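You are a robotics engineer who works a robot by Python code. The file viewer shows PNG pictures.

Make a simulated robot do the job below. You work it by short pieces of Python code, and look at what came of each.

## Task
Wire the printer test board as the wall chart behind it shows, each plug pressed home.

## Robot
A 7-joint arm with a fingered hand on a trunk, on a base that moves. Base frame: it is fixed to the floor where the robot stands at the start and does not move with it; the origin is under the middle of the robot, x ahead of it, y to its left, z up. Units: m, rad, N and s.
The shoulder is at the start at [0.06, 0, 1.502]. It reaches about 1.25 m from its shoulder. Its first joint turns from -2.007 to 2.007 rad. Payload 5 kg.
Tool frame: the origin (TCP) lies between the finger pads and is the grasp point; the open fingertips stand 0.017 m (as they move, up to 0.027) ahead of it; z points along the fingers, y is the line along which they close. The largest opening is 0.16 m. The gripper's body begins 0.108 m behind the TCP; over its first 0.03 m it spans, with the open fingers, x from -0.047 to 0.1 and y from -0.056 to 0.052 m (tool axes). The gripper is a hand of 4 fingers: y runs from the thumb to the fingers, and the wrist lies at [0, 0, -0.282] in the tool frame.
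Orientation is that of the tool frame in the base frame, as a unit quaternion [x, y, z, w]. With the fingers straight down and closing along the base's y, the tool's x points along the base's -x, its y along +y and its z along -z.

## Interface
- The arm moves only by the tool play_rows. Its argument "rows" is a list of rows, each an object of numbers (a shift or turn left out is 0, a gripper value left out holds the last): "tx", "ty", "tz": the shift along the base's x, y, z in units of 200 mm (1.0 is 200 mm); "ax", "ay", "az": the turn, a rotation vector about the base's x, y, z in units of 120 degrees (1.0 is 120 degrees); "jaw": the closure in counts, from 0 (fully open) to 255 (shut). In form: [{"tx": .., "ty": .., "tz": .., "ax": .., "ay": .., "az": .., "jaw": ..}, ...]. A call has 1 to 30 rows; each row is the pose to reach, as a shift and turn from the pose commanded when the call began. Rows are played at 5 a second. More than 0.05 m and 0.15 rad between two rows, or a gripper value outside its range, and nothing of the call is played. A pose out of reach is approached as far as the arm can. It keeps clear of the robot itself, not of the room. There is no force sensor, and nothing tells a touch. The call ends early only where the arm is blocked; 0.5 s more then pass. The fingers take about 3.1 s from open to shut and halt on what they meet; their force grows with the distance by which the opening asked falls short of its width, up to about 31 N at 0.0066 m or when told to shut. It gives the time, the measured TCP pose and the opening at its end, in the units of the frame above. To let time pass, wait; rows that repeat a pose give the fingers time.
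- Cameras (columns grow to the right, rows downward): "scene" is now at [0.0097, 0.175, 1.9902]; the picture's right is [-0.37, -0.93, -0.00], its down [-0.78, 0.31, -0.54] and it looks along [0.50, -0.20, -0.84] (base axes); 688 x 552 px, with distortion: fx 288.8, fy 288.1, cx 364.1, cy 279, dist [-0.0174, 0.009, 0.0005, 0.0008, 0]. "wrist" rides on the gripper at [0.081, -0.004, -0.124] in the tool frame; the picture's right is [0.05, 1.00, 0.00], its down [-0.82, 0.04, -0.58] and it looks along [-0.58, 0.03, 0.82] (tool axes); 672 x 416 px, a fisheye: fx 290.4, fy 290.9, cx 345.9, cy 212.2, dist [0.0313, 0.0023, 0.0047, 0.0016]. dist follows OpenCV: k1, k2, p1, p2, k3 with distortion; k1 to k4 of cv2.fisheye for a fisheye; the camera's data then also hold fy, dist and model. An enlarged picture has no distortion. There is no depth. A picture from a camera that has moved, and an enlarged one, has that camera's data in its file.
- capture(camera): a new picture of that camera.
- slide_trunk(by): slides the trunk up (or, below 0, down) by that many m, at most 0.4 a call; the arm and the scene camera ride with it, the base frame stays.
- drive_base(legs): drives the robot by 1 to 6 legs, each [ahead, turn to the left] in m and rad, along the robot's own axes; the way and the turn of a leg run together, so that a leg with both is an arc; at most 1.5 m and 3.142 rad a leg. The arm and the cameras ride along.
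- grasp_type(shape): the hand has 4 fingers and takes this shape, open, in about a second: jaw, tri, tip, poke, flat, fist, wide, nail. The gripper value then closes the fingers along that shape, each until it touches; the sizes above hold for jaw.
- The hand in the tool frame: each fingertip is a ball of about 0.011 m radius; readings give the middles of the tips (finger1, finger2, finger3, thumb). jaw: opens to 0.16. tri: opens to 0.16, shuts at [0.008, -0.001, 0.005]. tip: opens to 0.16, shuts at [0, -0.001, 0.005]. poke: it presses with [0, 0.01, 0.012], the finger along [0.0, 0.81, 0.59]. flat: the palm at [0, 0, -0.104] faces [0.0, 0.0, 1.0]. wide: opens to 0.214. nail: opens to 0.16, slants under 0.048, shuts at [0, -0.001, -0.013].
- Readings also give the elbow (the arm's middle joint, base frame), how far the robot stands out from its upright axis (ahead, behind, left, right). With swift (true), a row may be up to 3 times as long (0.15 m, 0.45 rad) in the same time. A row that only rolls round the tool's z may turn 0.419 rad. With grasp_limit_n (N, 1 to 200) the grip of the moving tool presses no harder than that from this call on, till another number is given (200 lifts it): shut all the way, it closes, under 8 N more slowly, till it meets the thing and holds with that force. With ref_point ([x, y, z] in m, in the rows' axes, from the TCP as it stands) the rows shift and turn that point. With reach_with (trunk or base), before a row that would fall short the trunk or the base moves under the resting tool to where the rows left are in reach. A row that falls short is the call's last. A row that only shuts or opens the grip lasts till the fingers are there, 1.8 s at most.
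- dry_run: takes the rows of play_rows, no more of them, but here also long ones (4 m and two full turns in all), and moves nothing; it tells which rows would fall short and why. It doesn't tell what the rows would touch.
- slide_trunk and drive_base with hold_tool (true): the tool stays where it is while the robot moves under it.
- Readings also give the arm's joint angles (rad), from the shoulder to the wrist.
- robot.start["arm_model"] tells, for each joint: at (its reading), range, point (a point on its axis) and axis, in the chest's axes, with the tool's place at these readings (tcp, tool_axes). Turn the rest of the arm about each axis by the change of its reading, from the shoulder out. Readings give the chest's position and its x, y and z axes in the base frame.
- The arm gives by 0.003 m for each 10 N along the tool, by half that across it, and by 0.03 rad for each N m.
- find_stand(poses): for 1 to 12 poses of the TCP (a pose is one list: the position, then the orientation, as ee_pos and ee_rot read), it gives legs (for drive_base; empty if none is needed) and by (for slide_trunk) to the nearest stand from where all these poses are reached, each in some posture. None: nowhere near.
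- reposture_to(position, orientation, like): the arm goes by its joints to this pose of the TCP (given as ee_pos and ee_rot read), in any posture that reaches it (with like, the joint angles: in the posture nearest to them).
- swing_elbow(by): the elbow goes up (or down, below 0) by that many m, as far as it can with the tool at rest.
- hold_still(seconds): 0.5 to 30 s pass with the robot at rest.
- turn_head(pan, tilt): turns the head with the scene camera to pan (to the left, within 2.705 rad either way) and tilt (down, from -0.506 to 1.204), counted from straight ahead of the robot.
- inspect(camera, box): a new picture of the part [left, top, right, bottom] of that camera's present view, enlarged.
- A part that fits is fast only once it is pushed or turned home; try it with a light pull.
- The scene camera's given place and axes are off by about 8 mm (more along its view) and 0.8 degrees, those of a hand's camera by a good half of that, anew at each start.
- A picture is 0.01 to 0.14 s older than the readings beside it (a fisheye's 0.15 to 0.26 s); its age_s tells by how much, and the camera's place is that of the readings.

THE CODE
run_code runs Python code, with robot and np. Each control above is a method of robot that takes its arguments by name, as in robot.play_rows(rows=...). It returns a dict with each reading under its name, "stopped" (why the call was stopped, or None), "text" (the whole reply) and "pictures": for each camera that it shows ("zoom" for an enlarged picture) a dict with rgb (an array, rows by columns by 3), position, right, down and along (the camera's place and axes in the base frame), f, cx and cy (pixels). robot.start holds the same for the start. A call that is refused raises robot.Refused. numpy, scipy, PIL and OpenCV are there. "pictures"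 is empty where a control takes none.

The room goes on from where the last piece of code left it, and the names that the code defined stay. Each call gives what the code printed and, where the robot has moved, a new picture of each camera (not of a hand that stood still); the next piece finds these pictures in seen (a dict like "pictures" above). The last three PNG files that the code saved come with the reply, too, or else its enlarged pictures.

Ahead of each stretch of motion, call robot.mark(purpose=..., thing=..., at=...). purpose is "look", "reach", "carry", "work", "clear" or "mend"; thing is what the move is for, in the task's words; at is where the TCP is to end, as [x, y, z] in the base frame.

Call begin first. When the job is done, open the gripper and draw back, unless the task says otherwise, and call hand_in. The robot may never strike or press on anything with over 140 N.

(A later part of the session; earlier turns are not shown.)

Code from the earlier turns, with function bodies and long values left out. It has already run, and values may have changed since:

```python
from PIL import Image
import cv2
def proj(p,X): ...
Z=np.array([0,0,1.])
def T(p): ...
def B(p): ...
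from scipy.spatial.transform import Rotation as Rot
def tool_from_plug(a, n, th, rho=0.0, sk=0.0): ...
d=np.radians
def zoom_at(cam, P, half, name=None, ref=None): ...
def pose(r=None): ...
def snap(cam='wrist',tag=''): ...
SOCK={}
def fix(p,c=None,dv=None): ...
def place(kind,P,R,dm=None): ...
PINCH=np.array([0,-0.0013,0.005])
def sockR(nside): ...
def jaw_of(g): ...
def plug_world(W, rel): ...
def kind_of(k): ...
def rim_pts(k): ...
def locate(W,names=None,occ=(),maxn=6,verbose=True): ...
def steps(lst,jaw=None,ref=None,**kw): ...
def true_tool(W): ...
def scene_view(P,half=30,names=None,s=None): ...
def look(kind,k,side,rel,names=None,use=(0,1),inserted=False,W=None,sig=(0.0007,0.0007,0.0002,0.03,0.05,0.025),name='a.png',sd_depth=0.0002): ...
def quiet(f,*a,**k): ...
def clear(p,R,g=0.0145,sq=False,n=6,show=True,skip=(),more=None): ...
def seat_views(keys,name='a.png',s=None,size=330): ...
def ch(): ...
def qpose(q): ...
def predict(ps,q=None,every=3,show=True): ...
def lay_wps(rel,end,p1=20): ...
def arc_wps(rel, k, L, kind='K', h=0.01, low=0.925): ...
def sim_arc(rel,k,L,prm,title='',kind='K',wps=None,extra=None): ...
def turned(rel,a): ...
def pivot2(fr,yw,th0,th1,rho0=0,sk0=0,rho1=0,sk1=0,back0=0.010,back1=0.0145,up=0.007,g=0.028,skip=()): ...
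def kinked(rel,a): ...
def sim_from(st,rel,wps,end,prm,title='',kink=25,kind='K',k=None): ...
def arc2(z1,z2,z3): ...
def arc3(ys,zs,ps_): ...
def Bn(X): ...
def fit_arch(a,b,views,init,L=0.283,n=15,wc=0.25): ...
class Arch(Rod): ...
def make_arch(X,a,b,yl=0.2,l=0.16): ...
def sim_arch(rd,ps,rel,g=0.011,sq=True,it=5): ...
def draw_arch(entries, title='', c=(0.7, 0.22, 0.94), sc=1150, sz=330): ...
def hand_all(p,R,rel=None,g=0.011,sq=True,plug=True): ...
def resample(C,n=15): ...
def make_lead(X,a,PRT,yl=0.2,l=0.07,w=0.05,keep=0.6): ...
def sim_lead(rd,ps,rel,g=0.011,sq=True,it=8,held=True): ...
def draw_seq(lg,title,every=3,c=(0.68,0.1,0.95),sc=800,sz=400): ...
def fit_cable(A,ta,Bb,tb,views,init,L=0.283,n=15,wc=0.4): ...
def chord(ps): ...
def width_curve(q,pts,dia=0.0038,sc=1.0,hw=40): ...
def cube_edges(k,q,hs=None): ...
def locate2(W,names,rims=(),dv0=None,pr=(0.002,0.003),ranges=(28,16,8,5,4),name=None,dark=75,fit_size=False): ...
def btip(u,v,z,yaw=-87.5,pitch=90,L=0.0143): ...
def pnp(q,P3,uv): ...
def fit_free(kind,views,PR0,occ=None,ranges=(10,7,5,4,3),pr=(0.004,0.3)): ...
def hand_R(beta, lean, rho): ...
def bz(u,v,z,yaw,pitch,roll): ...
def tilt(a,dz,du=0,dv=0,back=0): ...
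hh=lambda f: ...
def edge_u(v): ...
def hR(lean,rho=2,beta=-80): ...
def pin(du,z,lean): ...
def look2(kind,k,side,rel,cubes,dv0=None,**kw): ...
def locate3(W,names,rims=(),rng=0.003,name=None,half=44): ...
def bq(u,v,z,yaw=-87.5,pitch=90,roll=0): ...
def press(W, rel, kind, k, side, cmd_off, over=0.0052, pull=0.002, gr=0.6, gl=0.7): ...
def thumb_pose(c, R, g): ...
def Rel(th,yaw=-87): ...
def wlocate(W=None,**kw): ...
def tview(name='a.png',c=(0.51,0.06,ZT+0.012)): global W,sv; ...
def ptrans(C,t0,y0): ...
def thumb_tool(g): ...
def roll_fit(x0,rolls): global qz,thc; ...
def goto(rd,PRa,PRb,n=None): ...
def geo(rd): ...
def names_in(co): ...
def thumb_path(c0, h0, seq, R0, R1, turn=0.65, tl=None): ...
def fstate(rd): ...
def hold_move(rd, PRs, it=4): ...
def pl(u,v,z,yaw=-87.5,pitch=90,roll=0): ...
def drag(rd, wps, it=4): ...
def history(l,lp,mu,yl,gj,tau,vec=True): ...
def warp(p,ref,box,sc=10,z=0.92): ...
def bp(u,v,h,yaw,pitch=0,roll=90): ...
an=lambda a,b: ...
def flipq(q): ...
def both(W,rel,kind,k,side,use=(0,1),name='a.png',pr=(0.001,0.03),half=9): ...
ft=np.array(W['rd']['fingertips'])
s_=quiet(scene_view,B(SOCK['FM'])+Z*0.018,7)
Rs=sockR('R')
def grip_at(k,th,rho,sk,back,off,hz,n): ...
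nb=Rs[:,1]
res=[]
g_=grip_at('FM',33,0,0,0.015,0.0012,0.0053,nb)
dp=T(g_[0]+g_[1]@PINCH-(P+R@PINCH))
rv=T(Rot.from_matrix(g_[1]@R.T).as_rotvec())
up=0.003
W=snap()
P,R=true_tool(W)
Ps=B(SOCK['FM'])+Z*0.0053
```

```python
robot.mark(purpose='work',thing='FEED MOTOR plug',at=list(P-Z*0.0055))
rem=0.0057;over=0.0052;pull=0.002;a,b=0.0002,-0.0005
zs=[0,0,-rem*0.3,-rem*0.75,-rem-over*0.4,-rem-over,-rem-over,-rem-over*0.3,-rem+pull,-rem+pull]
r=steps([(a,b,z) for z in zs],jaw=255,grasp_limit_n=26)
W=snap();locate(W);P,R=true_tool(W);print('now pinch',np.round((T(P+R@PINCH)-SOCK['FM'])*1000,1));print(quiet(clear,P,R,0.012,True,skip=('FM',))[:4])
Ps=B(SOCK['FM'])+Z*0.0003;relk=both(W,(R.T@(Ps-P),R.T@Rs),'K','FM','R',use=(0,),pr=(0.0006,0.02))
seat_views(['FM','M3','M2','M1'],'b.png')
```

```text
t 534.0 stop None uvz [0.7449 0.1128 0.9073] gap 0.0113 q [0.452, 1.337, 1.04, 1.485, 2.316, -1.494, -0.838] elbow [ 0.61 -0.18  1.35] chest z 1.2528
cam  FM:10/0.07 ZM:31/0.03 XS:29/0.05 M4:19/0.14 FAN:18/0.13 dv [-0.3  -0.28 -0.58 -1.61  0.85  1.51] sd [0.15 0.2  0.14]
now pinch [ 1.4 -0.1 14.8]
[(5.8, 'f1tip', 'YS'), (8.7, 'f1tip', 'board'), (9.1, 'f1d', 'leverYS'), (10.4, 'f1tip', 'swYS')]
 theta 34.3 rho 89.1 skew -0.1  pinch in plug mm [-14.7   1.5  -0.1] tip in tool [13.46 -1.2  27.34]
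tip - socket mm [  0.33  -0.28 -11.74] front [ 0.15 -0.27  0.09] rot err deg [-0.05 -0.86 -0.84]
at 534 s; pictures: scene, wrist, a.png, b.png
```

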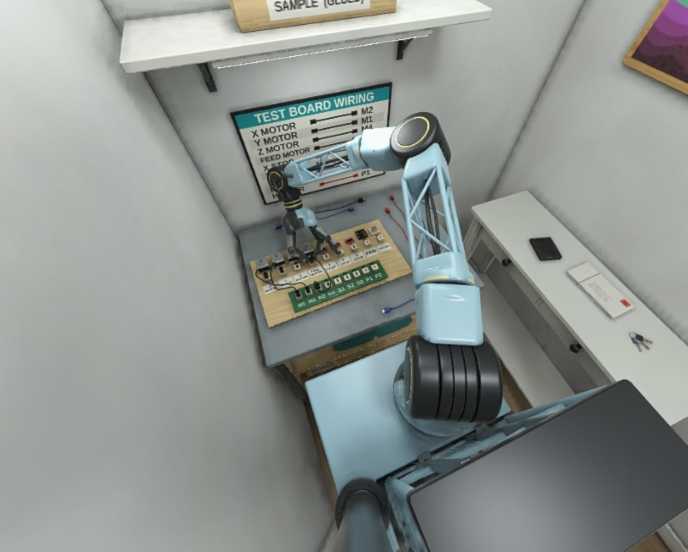

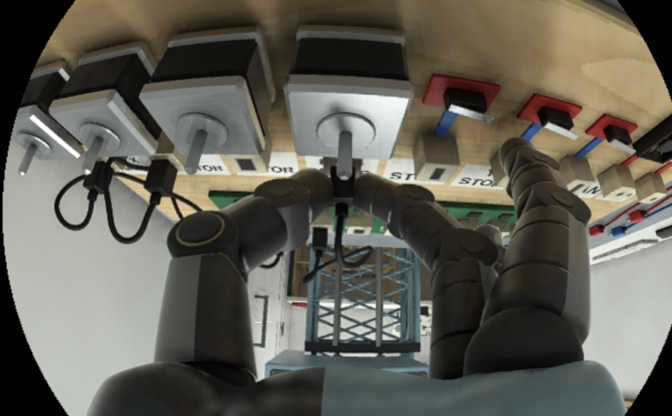

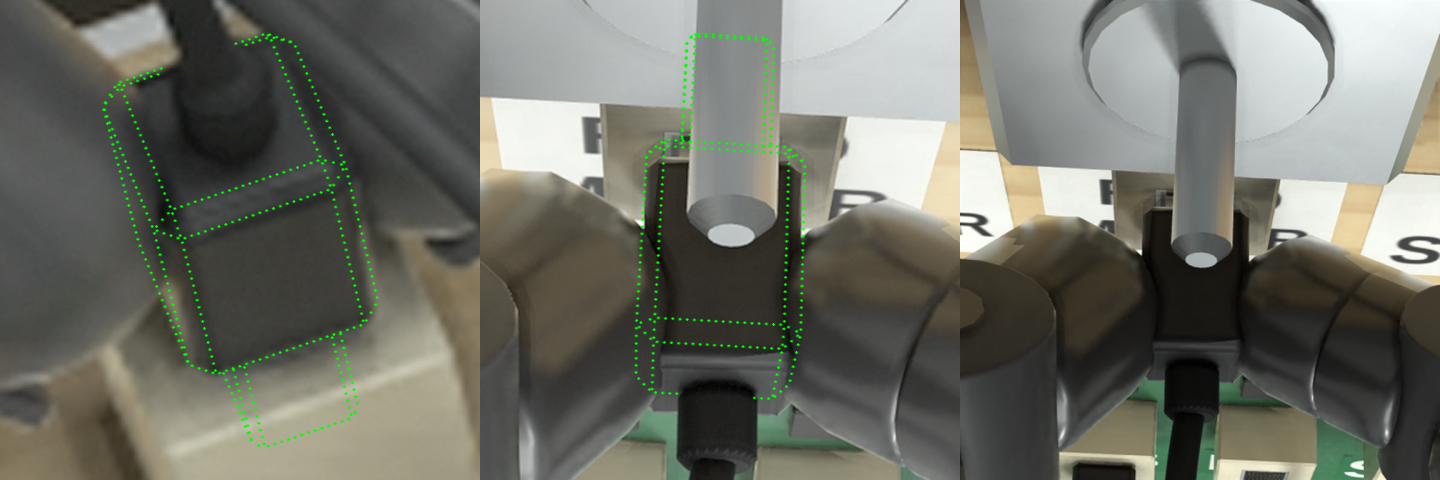

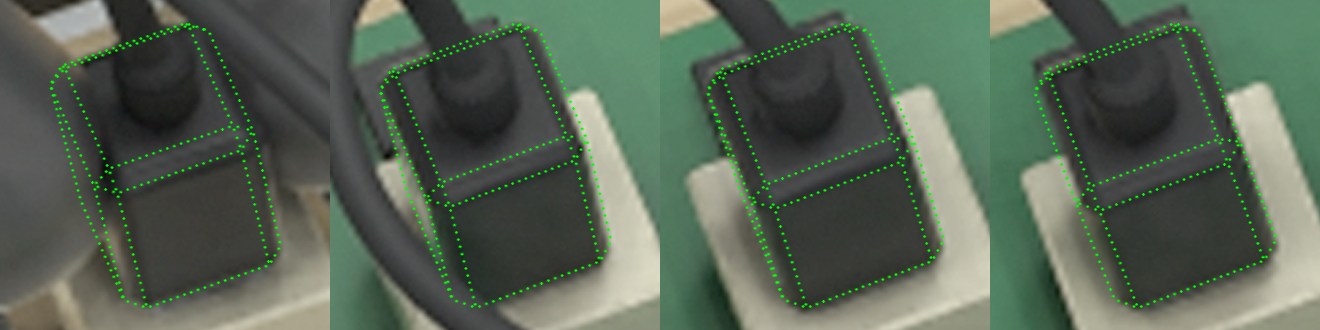

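```python
wq=fix(zoom_at('wrist',B(SOCK['FM'])+Z*0.004,24,None,W),None,W['dv'])
raw=(255*(wq['rgb']/255.)**0.7).astype(np.uint8);im=raw.copy()
for pt in proj(wq,rim_pts('FM')[0]): cv2.circle(im,tuple((pt*16).astype(int).tolist()),20,(255,0,0),-1,cv2.LINE_AA,4)
for pt in proj(wq,place('K',B(SOCK['FM']),Rs)[0]): cv2.circle(im,tuple((pt*16).astype(int).tolist()),40,(0,255,0),-1,cv2.LINE_AA,4)
Image.fromarray(np.hstack([raw,im])).save('a.png')
```

```text
at 534 s; pictures: a.png
```

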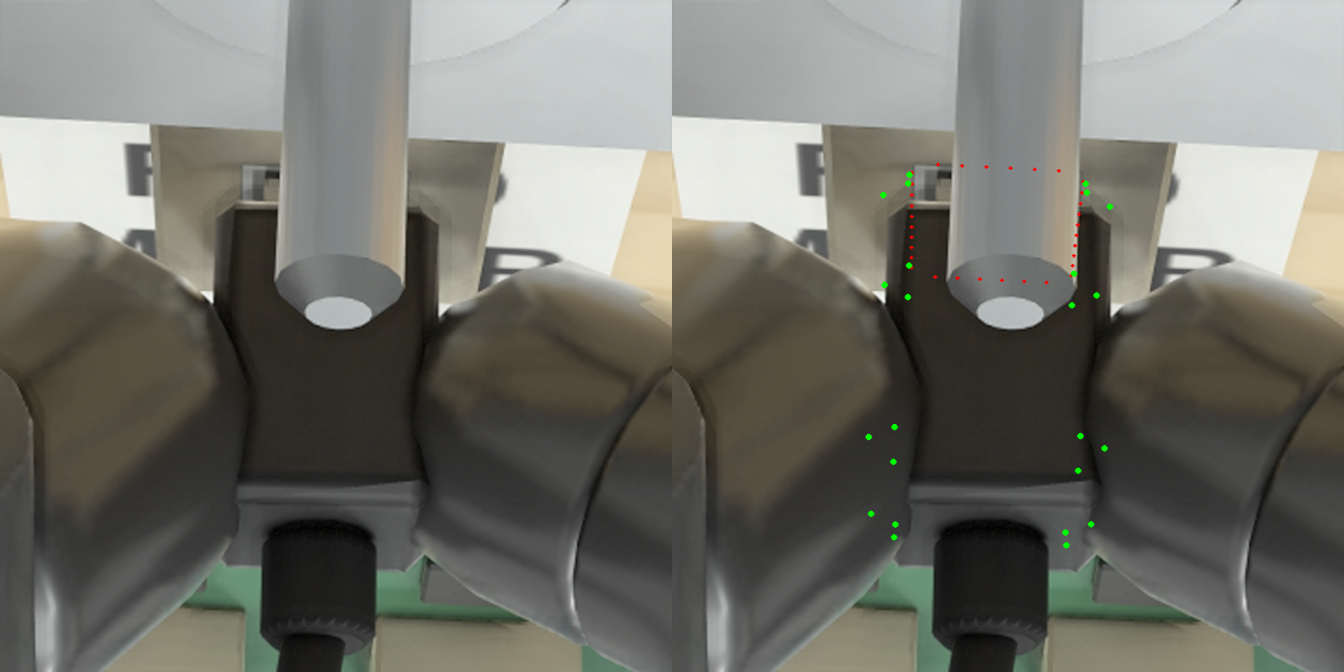

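```python
r=steps([(0.0002,0,z) for z in (-0.003,-0.007,-0.0098,-0.0108,-0.0108)],jaw=255,grasp_limit_n=31)
def gapview(k,side='R',name='a.png',half=24):
    global W
    W=snap();locate(W);P,R=true_tool(W);print('now pinch',np.round((T(P+R@PINCH)-SOCK[k])*1000,1),quiet(clear,P,R,0.012,True,skip=())[:4])
    wq=fix(zoom_at('wrist',B(SOCK[k])+Z*0.004,half,None,W),None,W['dv'])
    raw=(255*(wq['rgb']/255.)**0.7).astype(np.uint8);im=raw.copy()
    for pt in proj(wq,rim_pts(k)[0]): cv2.circle(im,tuple((pt*16).astype(int).tolist()),20,(255,0,0),-1,cv2.LINE_AA,4)
    for pt in proj(wq,place(kind_of(k),B(SOCK[k]),sockR(side))[0]): cv2.circle(im,tuple((pt*16).astype(int).tolist()),40,(0,255,0),-1,cv2.LINE_AA,4)
    Image.fromarray(np.hstack([raw,im])).save(name)
gapview('FM')
```

```text
t 535.4 stop None uvz [0.7455 0.1124 0.9038] gap 0.0111 q [0.449, 1.344, 1.038, 1.477, 2.314, -1.494, -0.841] elbow [ 0.61 -0.18  1.35] chest z 1.2527
cam  FM:9/0.13 ZM:32/0.06 XS:32/0.05 M4:22/0.23 FAN:17/0.10 dv [ 0.24 -0.41  0.18 -2.71  1.29  0.3 ] sd [0.15 0.18 0.13]
now pinch [ 1.7  0.1 12.1] [(2.0, 'thtip', 'FM'), (2.6, 'f2tip', 'FM'), (5.7, 'f1tip', 'board'), (6.1, 'f1tip', 'YS')]
at 535 s; pictures: scene, wrist, a.png
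```

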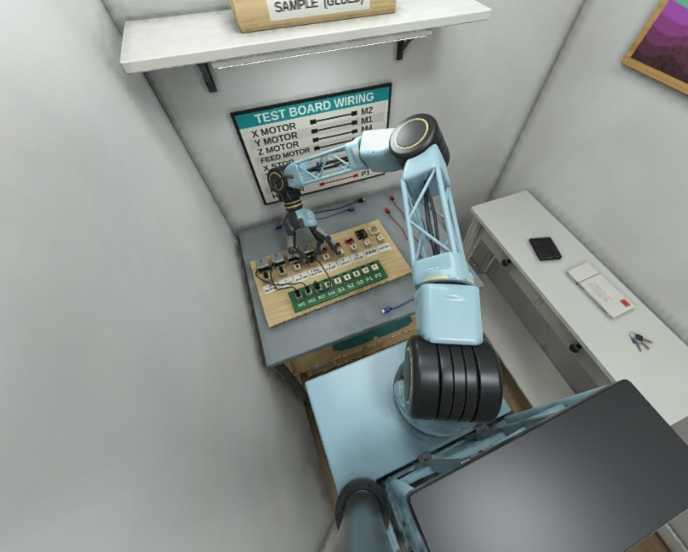

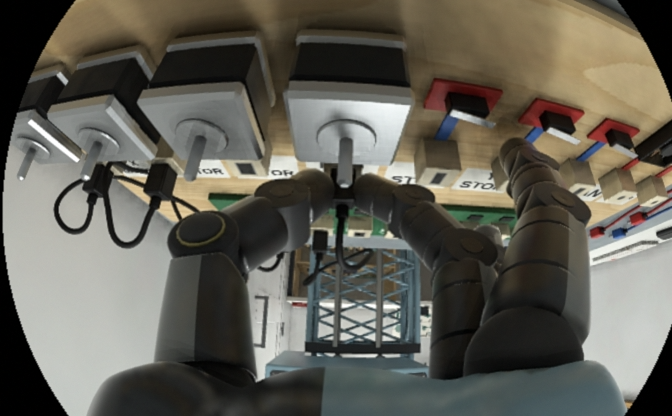

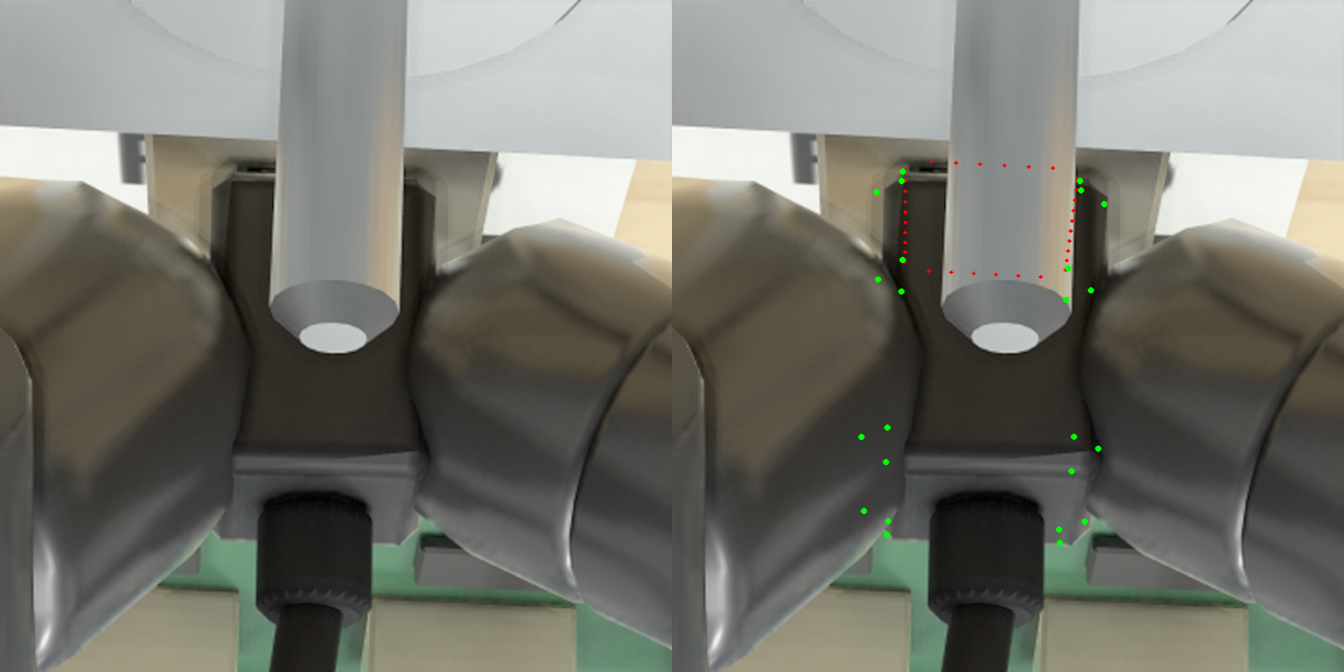

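```python
r=steps([(0,0,z) for z in (0.003,0.0065,0.0088,0.0088)],jaw=255)
gapview('FM')
```

```text
t 536.3 stop None uvz [0.745  0.1121 0.9046] gap 0.011 q [0.452, 1.339, 1.04, 1.485, 2.316, -1.492, -0.836] elbow [ 0.61 -0.18  1.35] chest z 1.2529
cam  FM:11/0.12 ZM:24/0.04 XS:29/0.07 M4:21/0.11 FAN:17/0.09 dv [-0.34 -1.51 -1.46 -2.42 -0.87  0.46] sd [0.16 0.15 0.14]
now pinch [ 1.4 -0.  13.3] [(2.9, 'thtip', 'FM'), (3.7, 'f2tip', 'FM'), (5.8, 'f1tip', 'YS'), (7.1, 'f1tip', 'board')]
at 536 s; pictures: scene, wrist, a.png
```

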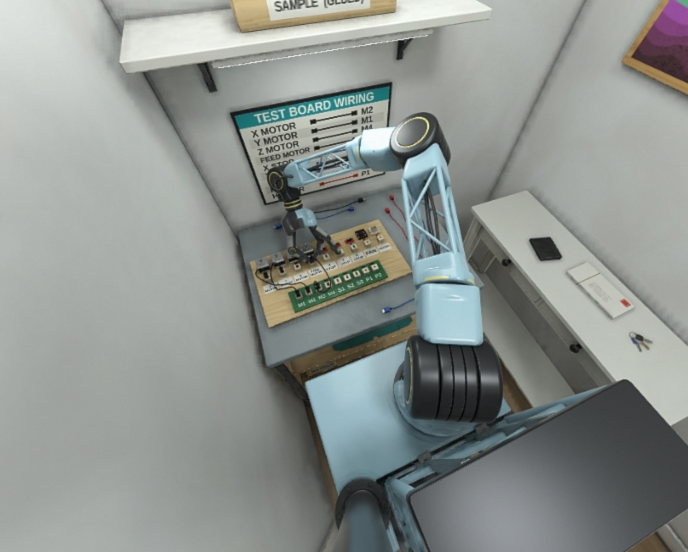

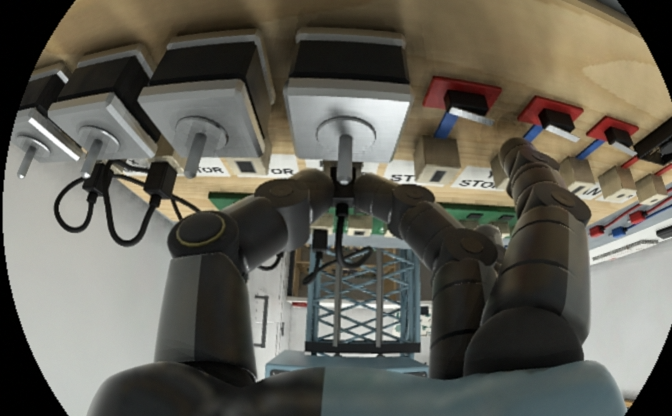

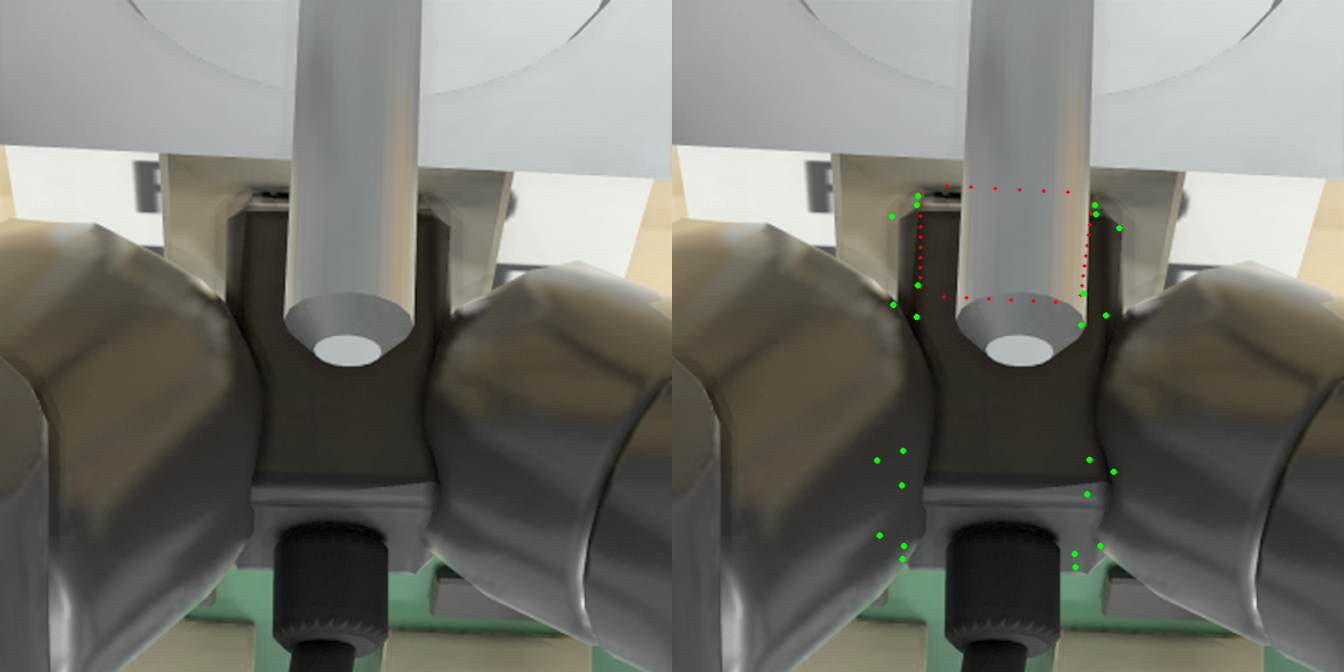

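```python
robot.mark(purpose='clear',thing='FEED MOTOR plug',at=list(pose()[0]))
r=steps([(0,0,0,jaw_of(0.0195)),(0,0,0.0,jaw_of(0.0195))])
gapview('FM')
```

```text
t 538.5 stop None uvz [0.7454 0.1125 0.9059] gap 0.0202 q [0.452, 1.339, 1.04, 1.484, 2.316, -1.492, -0.838] elbow [ 0.61 -0.18  1.35] chest z 1.2532
cam  FM:10/0.08 ZM:29/0.07 XS:31/0.07 M4:24/0.11 FAN:15/0.14 dv [ 0.03  0.54 -0.97 -2.24  0.57  1.87] sd [0.16 0.14 0.14]
now pinch [ 0.9  0.3 15.5] [(5.1, 'thtip', 'FM'), (5.5, 'f1tip', 'YS'), (5.5, 'f2tip', 'FM'), (9.3, 'f1tip', 'board')]
at 538 s; pictures: scene, wrist, a.png
```

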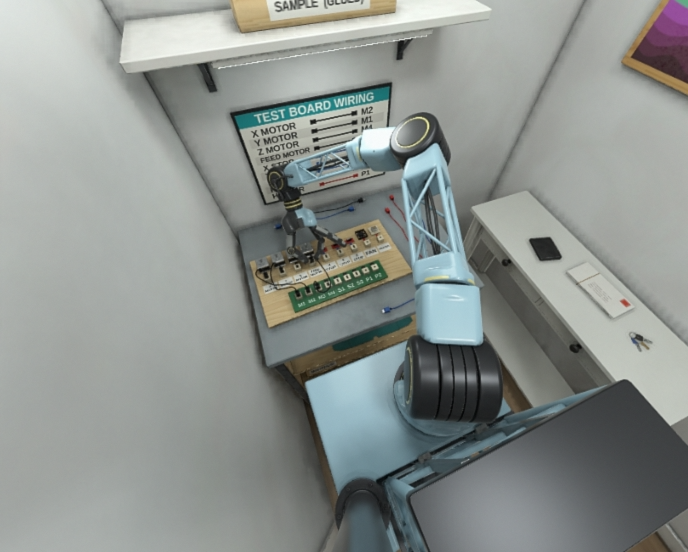

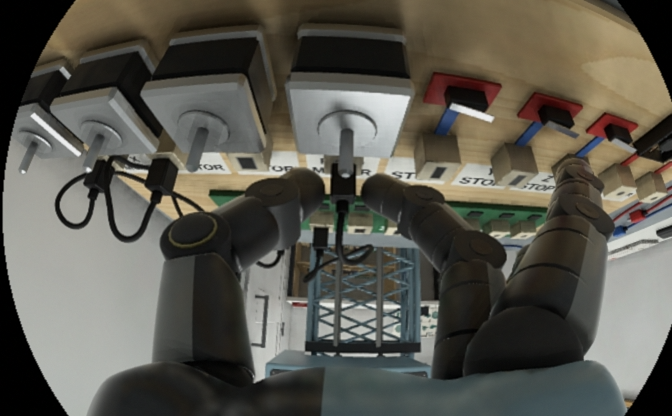

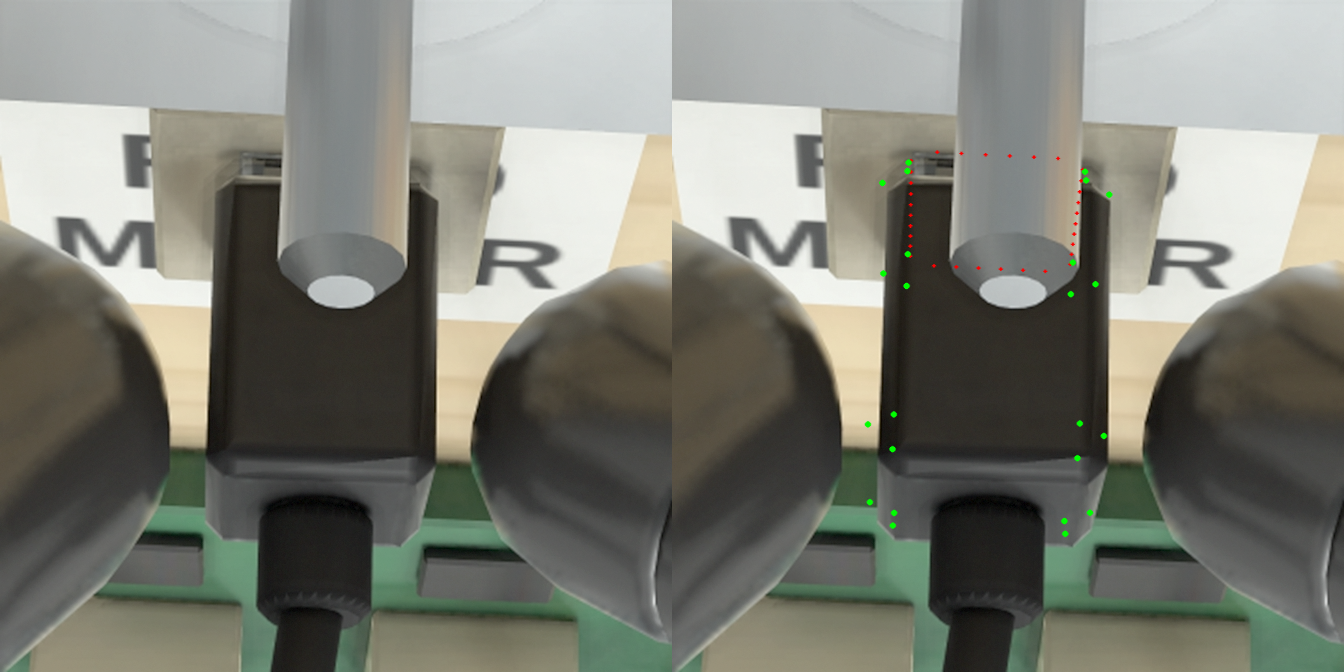

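```python
robot.mark(purpose='mend',thing='FEED MOTOR plug',at=list(pose()[0]+Z*0.017))
r=steps([(0,-0.0004,0),(0,-0.0004,0),(0,-0.0004,0.0003),(0,-0.0004,0.003),(0,-0.0004,0.007),(0,-0.0004,0.007)],jaw=255,grasp_limit_n=26)
gapview('FM')
```

```text
t 540.7 stop None uvz [0.744  0.1117 0.9113] gap 0.0103 q [0.457, 1.33, 1.045, 1.491, 2.32, -1.496, -0.836] elbow [ 0.61 -0.18  1.35] chest z 1.2533
cam  FM:20/0.09 ZM:29/0.08 XS:28/0.02 M4:25/0.05 FAN:19/0.13 dv [ 0.08 -0.98  0.55 -1.51  0.38  1.32] sd [0.13 0.14 0.13]
now pinch [ 0.4 -0.9 19.7] [(5.1, 'f1tip', 'YS'), (8.6, 'thtip', 'FM'), (9.8, 'f2tip', 'FM'), (11.4, 'f1tip', 'leverYS')]
at 541 s; pictures: scene, wrist, a.png
```

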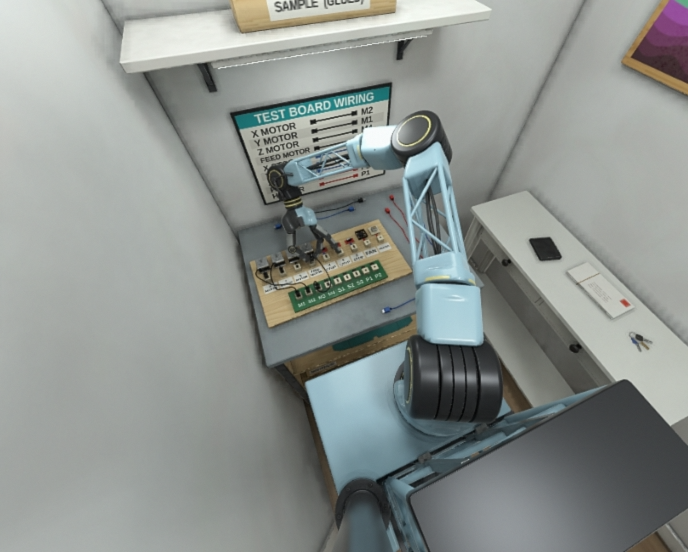

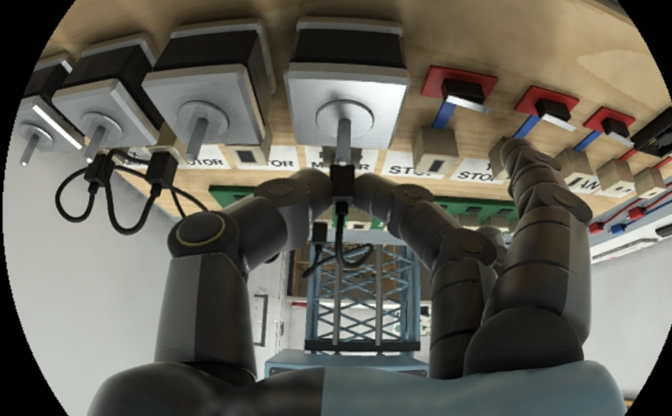

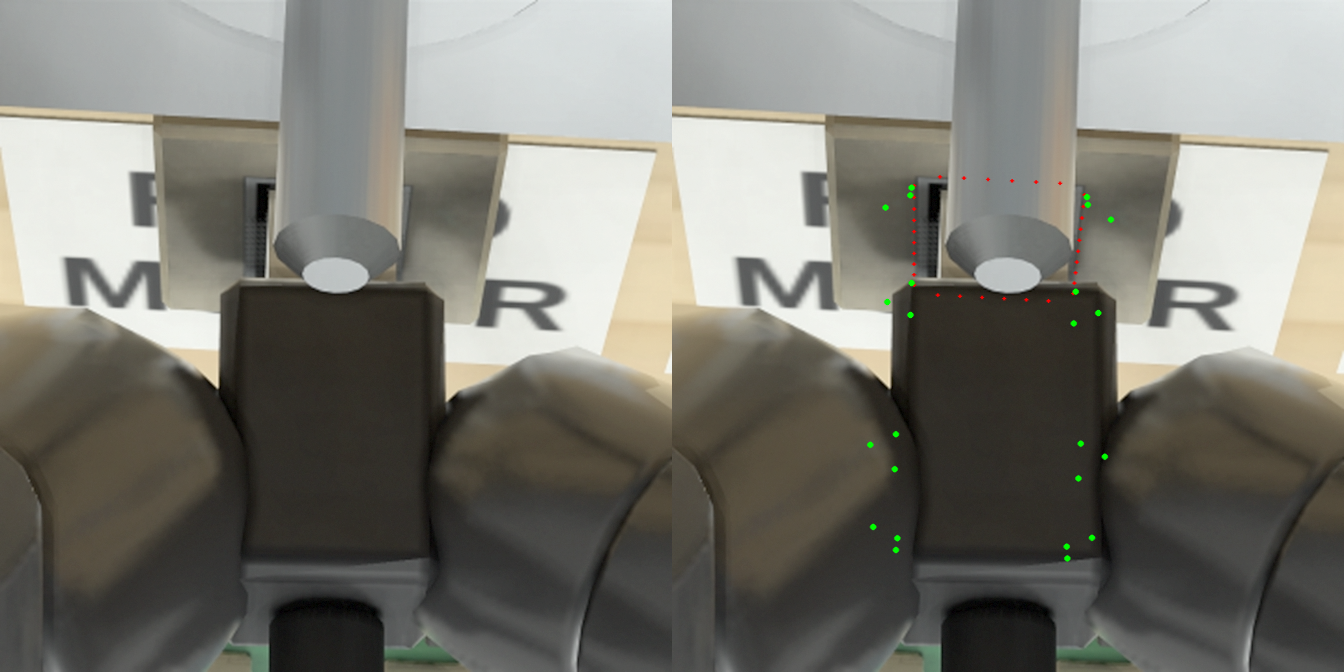

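```python
r=steps([(0,0.0005,0.004),(0,0.0007,0.008),(0,0.0007,0.0105),(0,0.0007,0.0105)],jaw=255)
gapview('FM',name='b.png')
P,R=true_tool(W);Ps=B(SOCK['FM'])+Z*(T(P+R@PINCH)[2]-SOCK['FM'][2]-0.0143)
relk=both(W,(R.T@(Ps-P),R.T@Rs),'K','FM','R',use=(0,1),pr=(0.001,0.03))
W,rel_w=look('K','FM','R',relk,W=W,name='c.png')
```

```text
t 541.7 stop None uvz [0.7441 0.1114 0.9223] gap 0.0104 q [0.461, 1.318, 1.054, 1.494, 2.328, -1.506, -0.834] elbow [ 0.61 -0.18  1.36] chest z 1.2532
cam  FM:22/0.15 ZM:29/0.05 XS:29/0.06 FAN:12/0.04 dv [ 0.45 -1.18  0.    0.13  0.98  2.25] sd [0.16 0.31 0.16]
now pinch [ 0.5 -0.6 31.1] [(10.8, 'f1tip', 'YS'), (17.7, 'f1tip', 'leverYS'), (19.8, 'thtip', 'FM'), (20.5, 'f2tip', 'FM')]
 theta 38.1 rho 89.1 skew 0.9  pinch in plug mm [-14.5   1.1   0.1] tip in tool [15.03 -1.8  25.94]
tip - socket mm [ 1.64 -0.04  4.85] front [ 0.65 -0.29 16.64] rot err deg [ 1.2  -4.8  -0.03]
search 0.58 (next -) [-1.1  0.2  0.  11.2  6.6  0.9]
d [  0.08   0.06  -0.12 -29.83  -0.12   9.24] depth -0.14 rms 0.6 n 161
 theta 38.7 rho 88.4 skew 1.3  pinch in plug mm [-13.3   1.4  -0.2] tip in tool [14.34 -1.68 25.09]
cam  FM:15/0.07 ZM:32/0.09 XS:29/0.10 FAN:19/0.12 dv [ 0.72 -1.24  0.12 -0.03 -0.5   2.01] sd [0.17 0.31 0.17]
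tip - socket mm [ 1.44 -0.18  5.88] front [ 0.33 -0.52 17.65] rot err deg [ 1.59 -5.37  0.98]
at 542 s; pictures: scene, wrist, b.png, a.png, c.png
```

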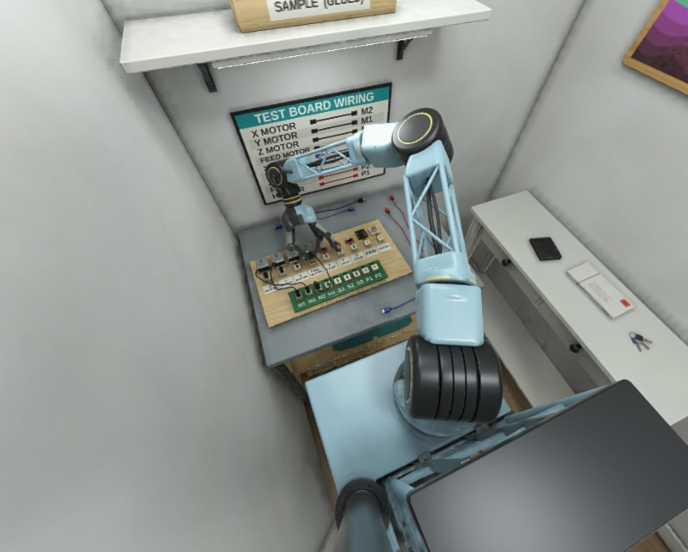

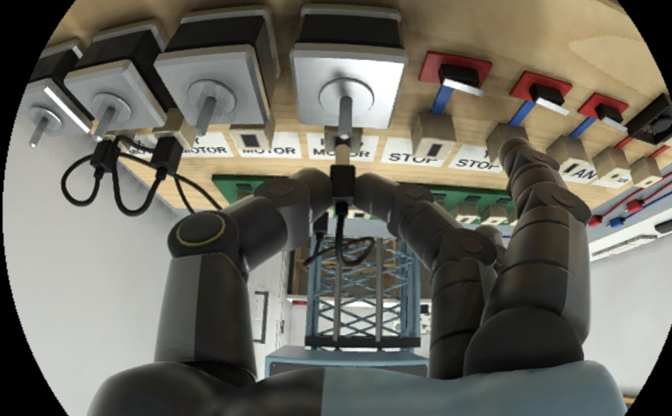

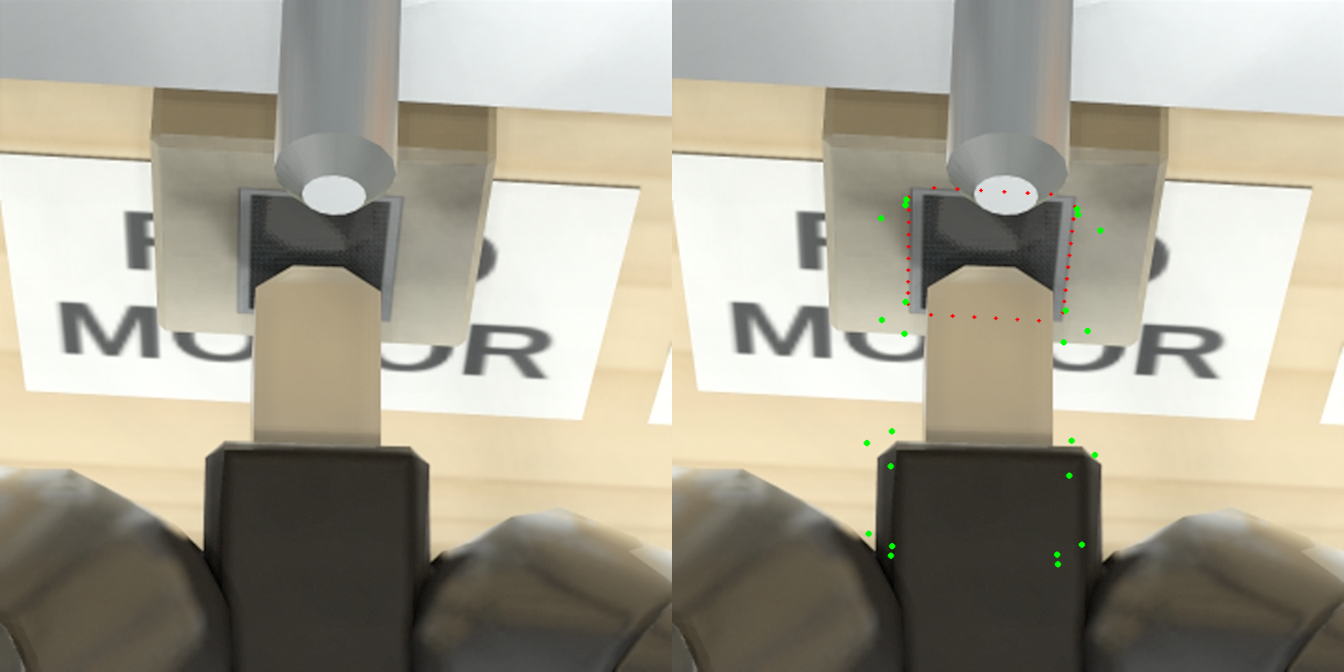

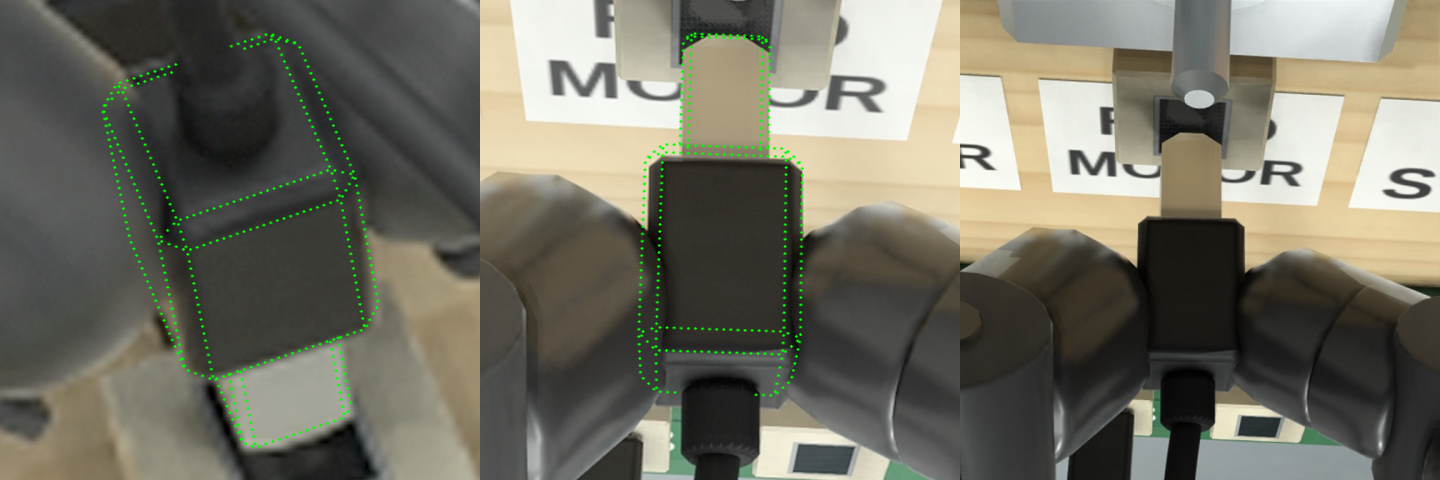

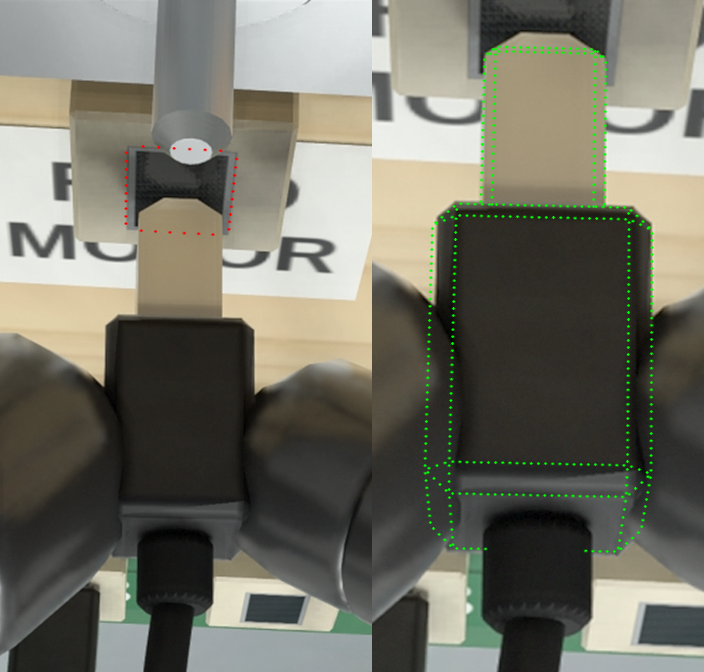

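```python
robot.mark(purpose='work',thing='FEED MOTOR plug',at=list(pose()[0]-Z*0.017))
P,R=true_tool(W);Pp,Rp=plug_world(W,rel_w);tip=Pp+Rp[:,0]*0.0118;rr=(-d(1.2),d(2.0),-d(0.4))
r=steps([(-0.0015,0.0002,-0.0015,*rr),(-0.0015,0.0002,-0.005,*rr),(-0.0014,0.0002,-0.0085,*rr),(-0.0009,0.0002,-0.012,*rr),(-0.0008,0.0002,-0.014,*rr)],ref=tip-P,jaw=255)
gapview('FM')
```

```text
t 542.9 stop None uvz [0.745  0.1125 0.9106] gap 0.0101 q [0.431, 1.342, 1.033, 1.456, 2.332, -1.538, -0.833] elbow [ 0.61 -0.17  1.35] chest z 1.2532
cam  FM:14/0.04 ZM:31/0.05 XS:25/0.08 M4:27/0.08 FAN:17/0.15 dv [-0.19  0.1  -1.78 -2.15  0.76  0.94] sd [0.15 0.15 0.14]
now pinch [ 1.3  0.3 21.5] [(6.5, 'f1tip', 'YS'), (10.3, 'thtip', 'FM'), (11.5, 'f2tip', 'FM'), (12.8, 'f1tip', 'leverYS')]
at 543 s; pictures: scene, wrist, a.png
```

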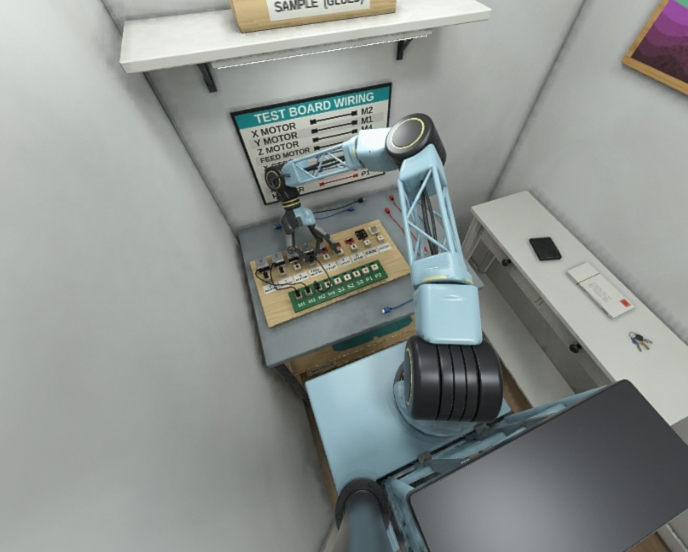

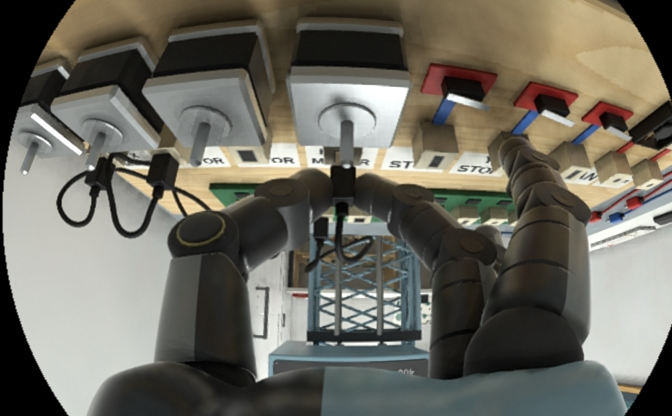

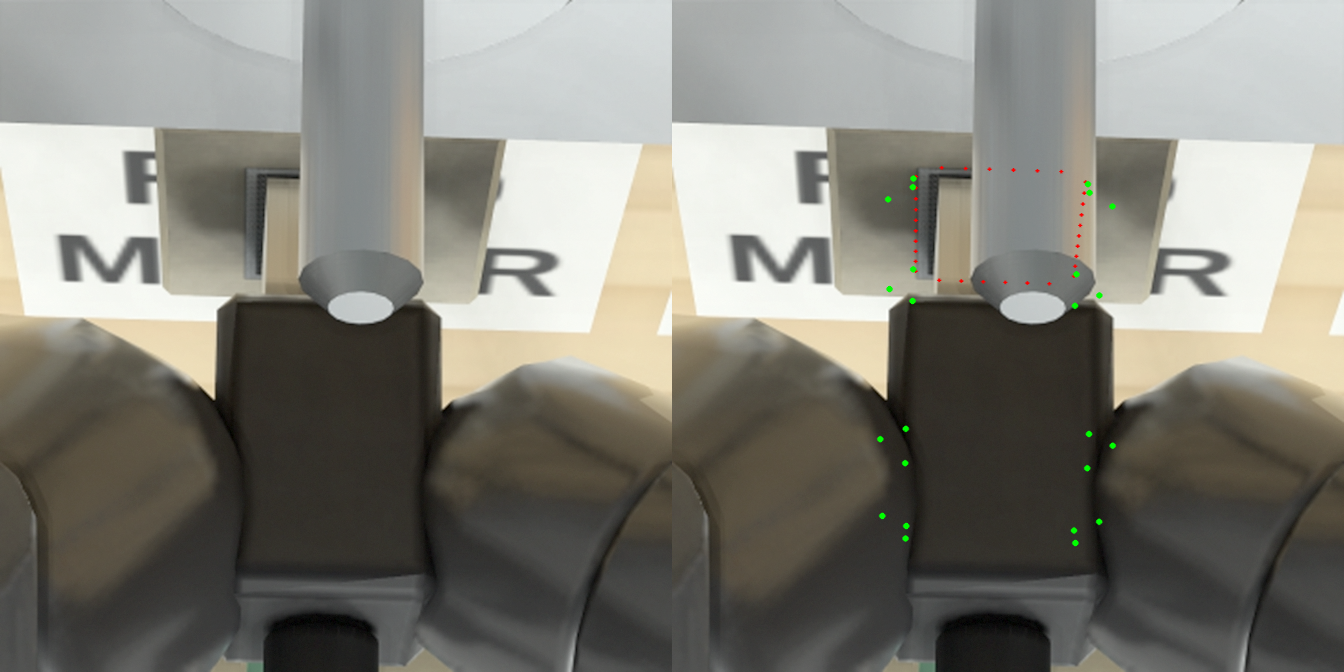

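```python
r=steps([(-0.0002,-0.0002,z) for z in (-0.003,-0.007,-0.011,-0.0133,-0.0133,-0.0133)],jaw=255,grasp_limit_n=31)
gapview('FM',name='a.png')
r=steps([(0,0,z) for z in (0.003,0.007,0.0095,0.0095,0.0095)],jaw=255)
gapview('FM',name='b.png')
```

```text
t 544.2 stop None uvz [0.7455 0.1124 0.9039] gap 0.0107 q [0.426, 1.354, 1.028, 1.443, 2.325, -1.534, -0.836] elbow [ 0.61 -0.17  1.34] chest z 1.2522
cam  FM:9/0.16 ZM:23/0.07 XS:27/0.01 M4:17/0.11 FAN:16/0.12 dv [ 0.18 -0.58 -0.69 -0.8  -0.17  0.09] sd [0.16 0.23 0.16]
now pinch [ 1.5  0.8 11.9] [(1.7, 'thtip', 'FM'), (2.5, 'f2tip', 'FM'), (5.5, 'f1tip', 'YS'), (7.2, 'f1tip', 'board')]
t 545.3 stop None uvz [0.7456 0.113  0.9053] gap 0.0106 q [0.429, 1.349, 1.03, 1.452, 2.327, -1.532, -0.834] elbow [ 0.61 -0.17  1.34] chest z 1.2529
cam  ZM:28/0.07 XS:23/0.02 M4:15/0.20 FAN:16/0.11 dv [-1.5  -0.25  0.73 -0.84 -0.94  1.86] sd [0.18 0.27 0.17]
now pinch [ 0.9  0.4 13. ] [(2.4, 'thtip', 'FM'), (3.6, 'f2tip', 'FM'), (4.8, 'f1tip', 'YS'), (8.2, 'f1tip', 'board')]
at 545 s; pictures: scene, wrist, a.png, b.png
```

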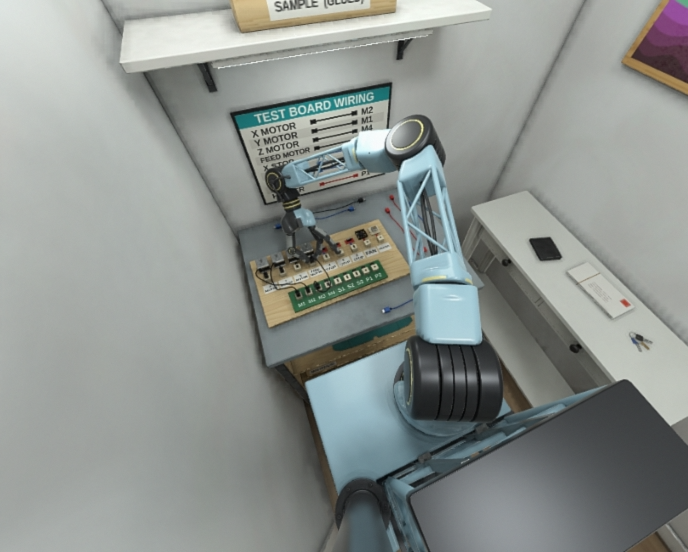

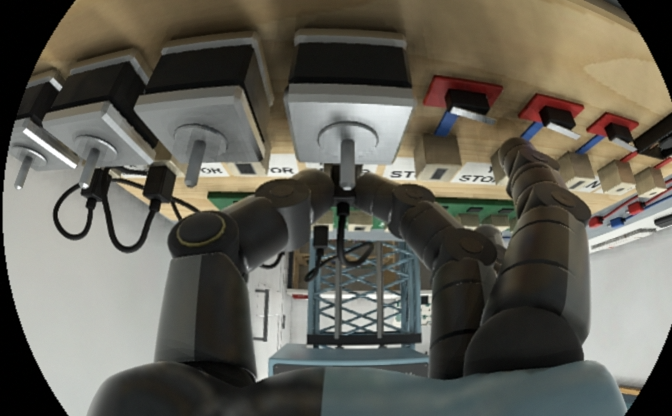

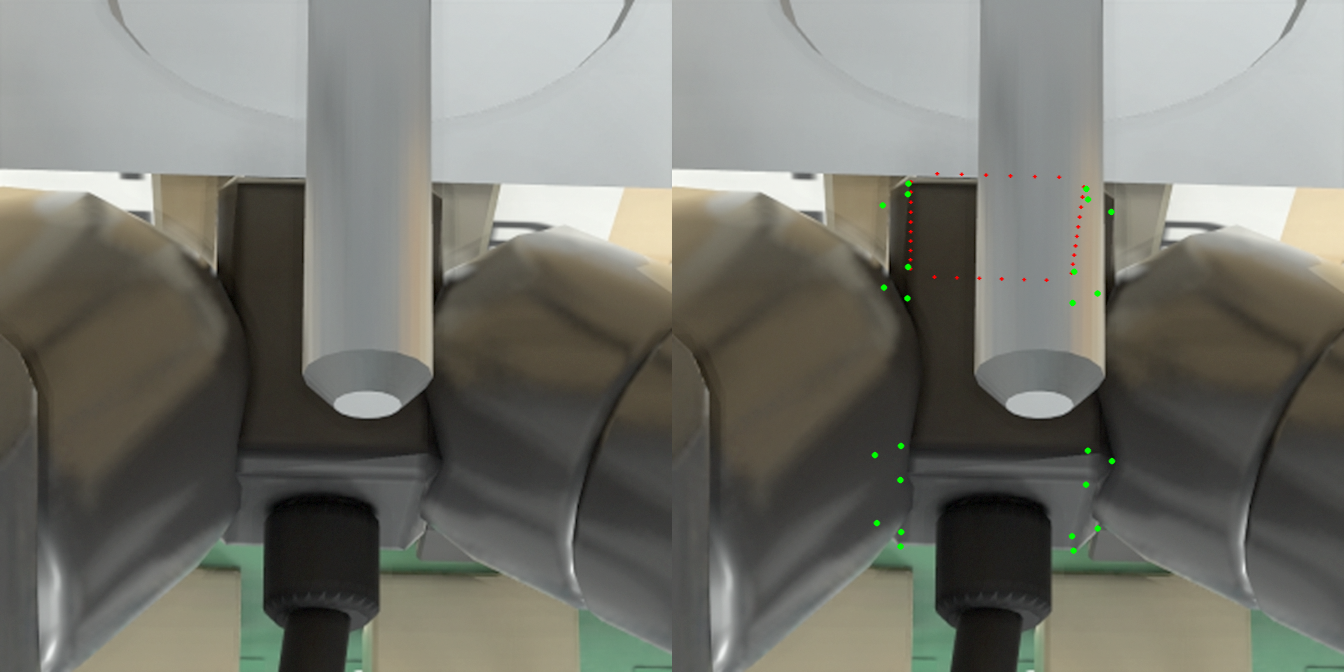

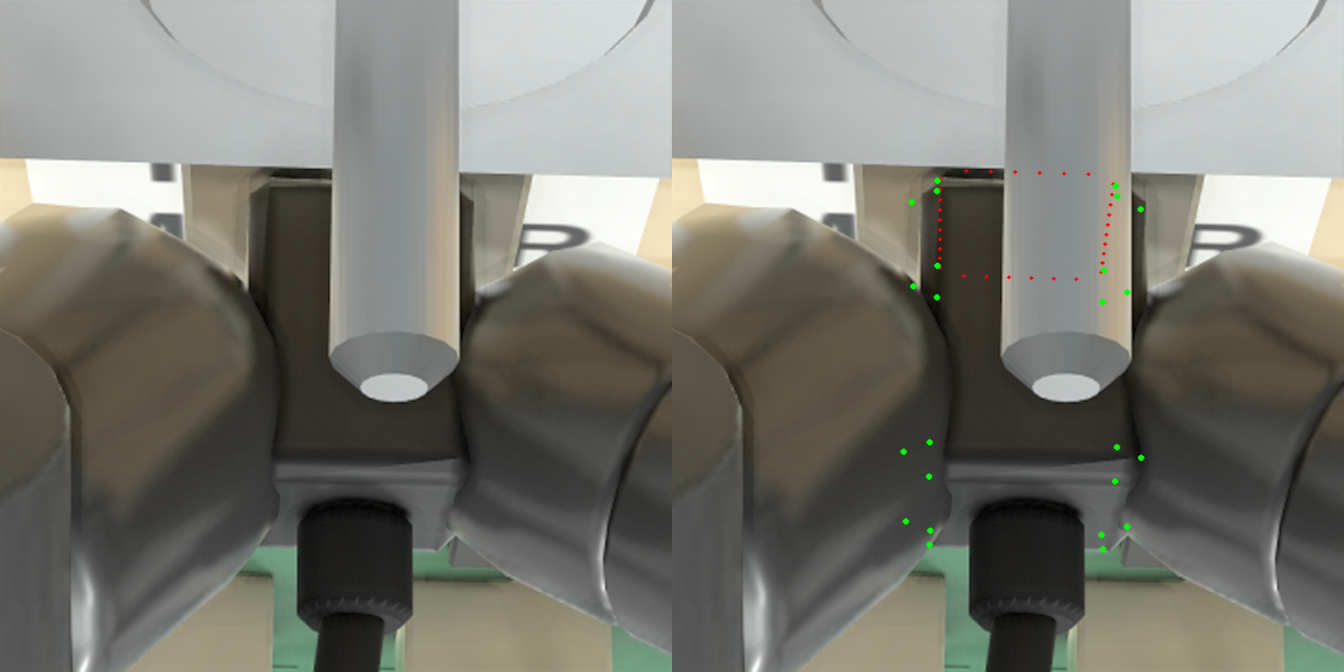

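```python
r=steps([(0,0,0.001)]*6,jaw=255)
gapview('FM',name='b.png')
```

```text
t 546.7 stop None uvz [0.7448 0.1119 0.9055] gap 0.0105 q [0.431, 1.347, 1.03, 1.454, 2.327, -1.531, -0.834] elbow [ 0.61 -0.17  1.34] chest z 1.2531
cam  FM:9/0.09 ZM:30/0.07 XS:30/0.02 M4:17/0.17 FAN:18/0.11 dv [-0.4   0.04 -0.49 -2.08  0.95  1.9 ] sd [0.15 0.19 0.15]
now pinch [ 0.7  0.3 13.8] [(3.2, 'thtip', 'FM'), (4.3, 'f2tip', 'FM'), (4.6, 'f1tip', 'YS'), (9.1, 'f1tip', 'board')]
at 547 s; pictures: scene, wrist, b.png
```

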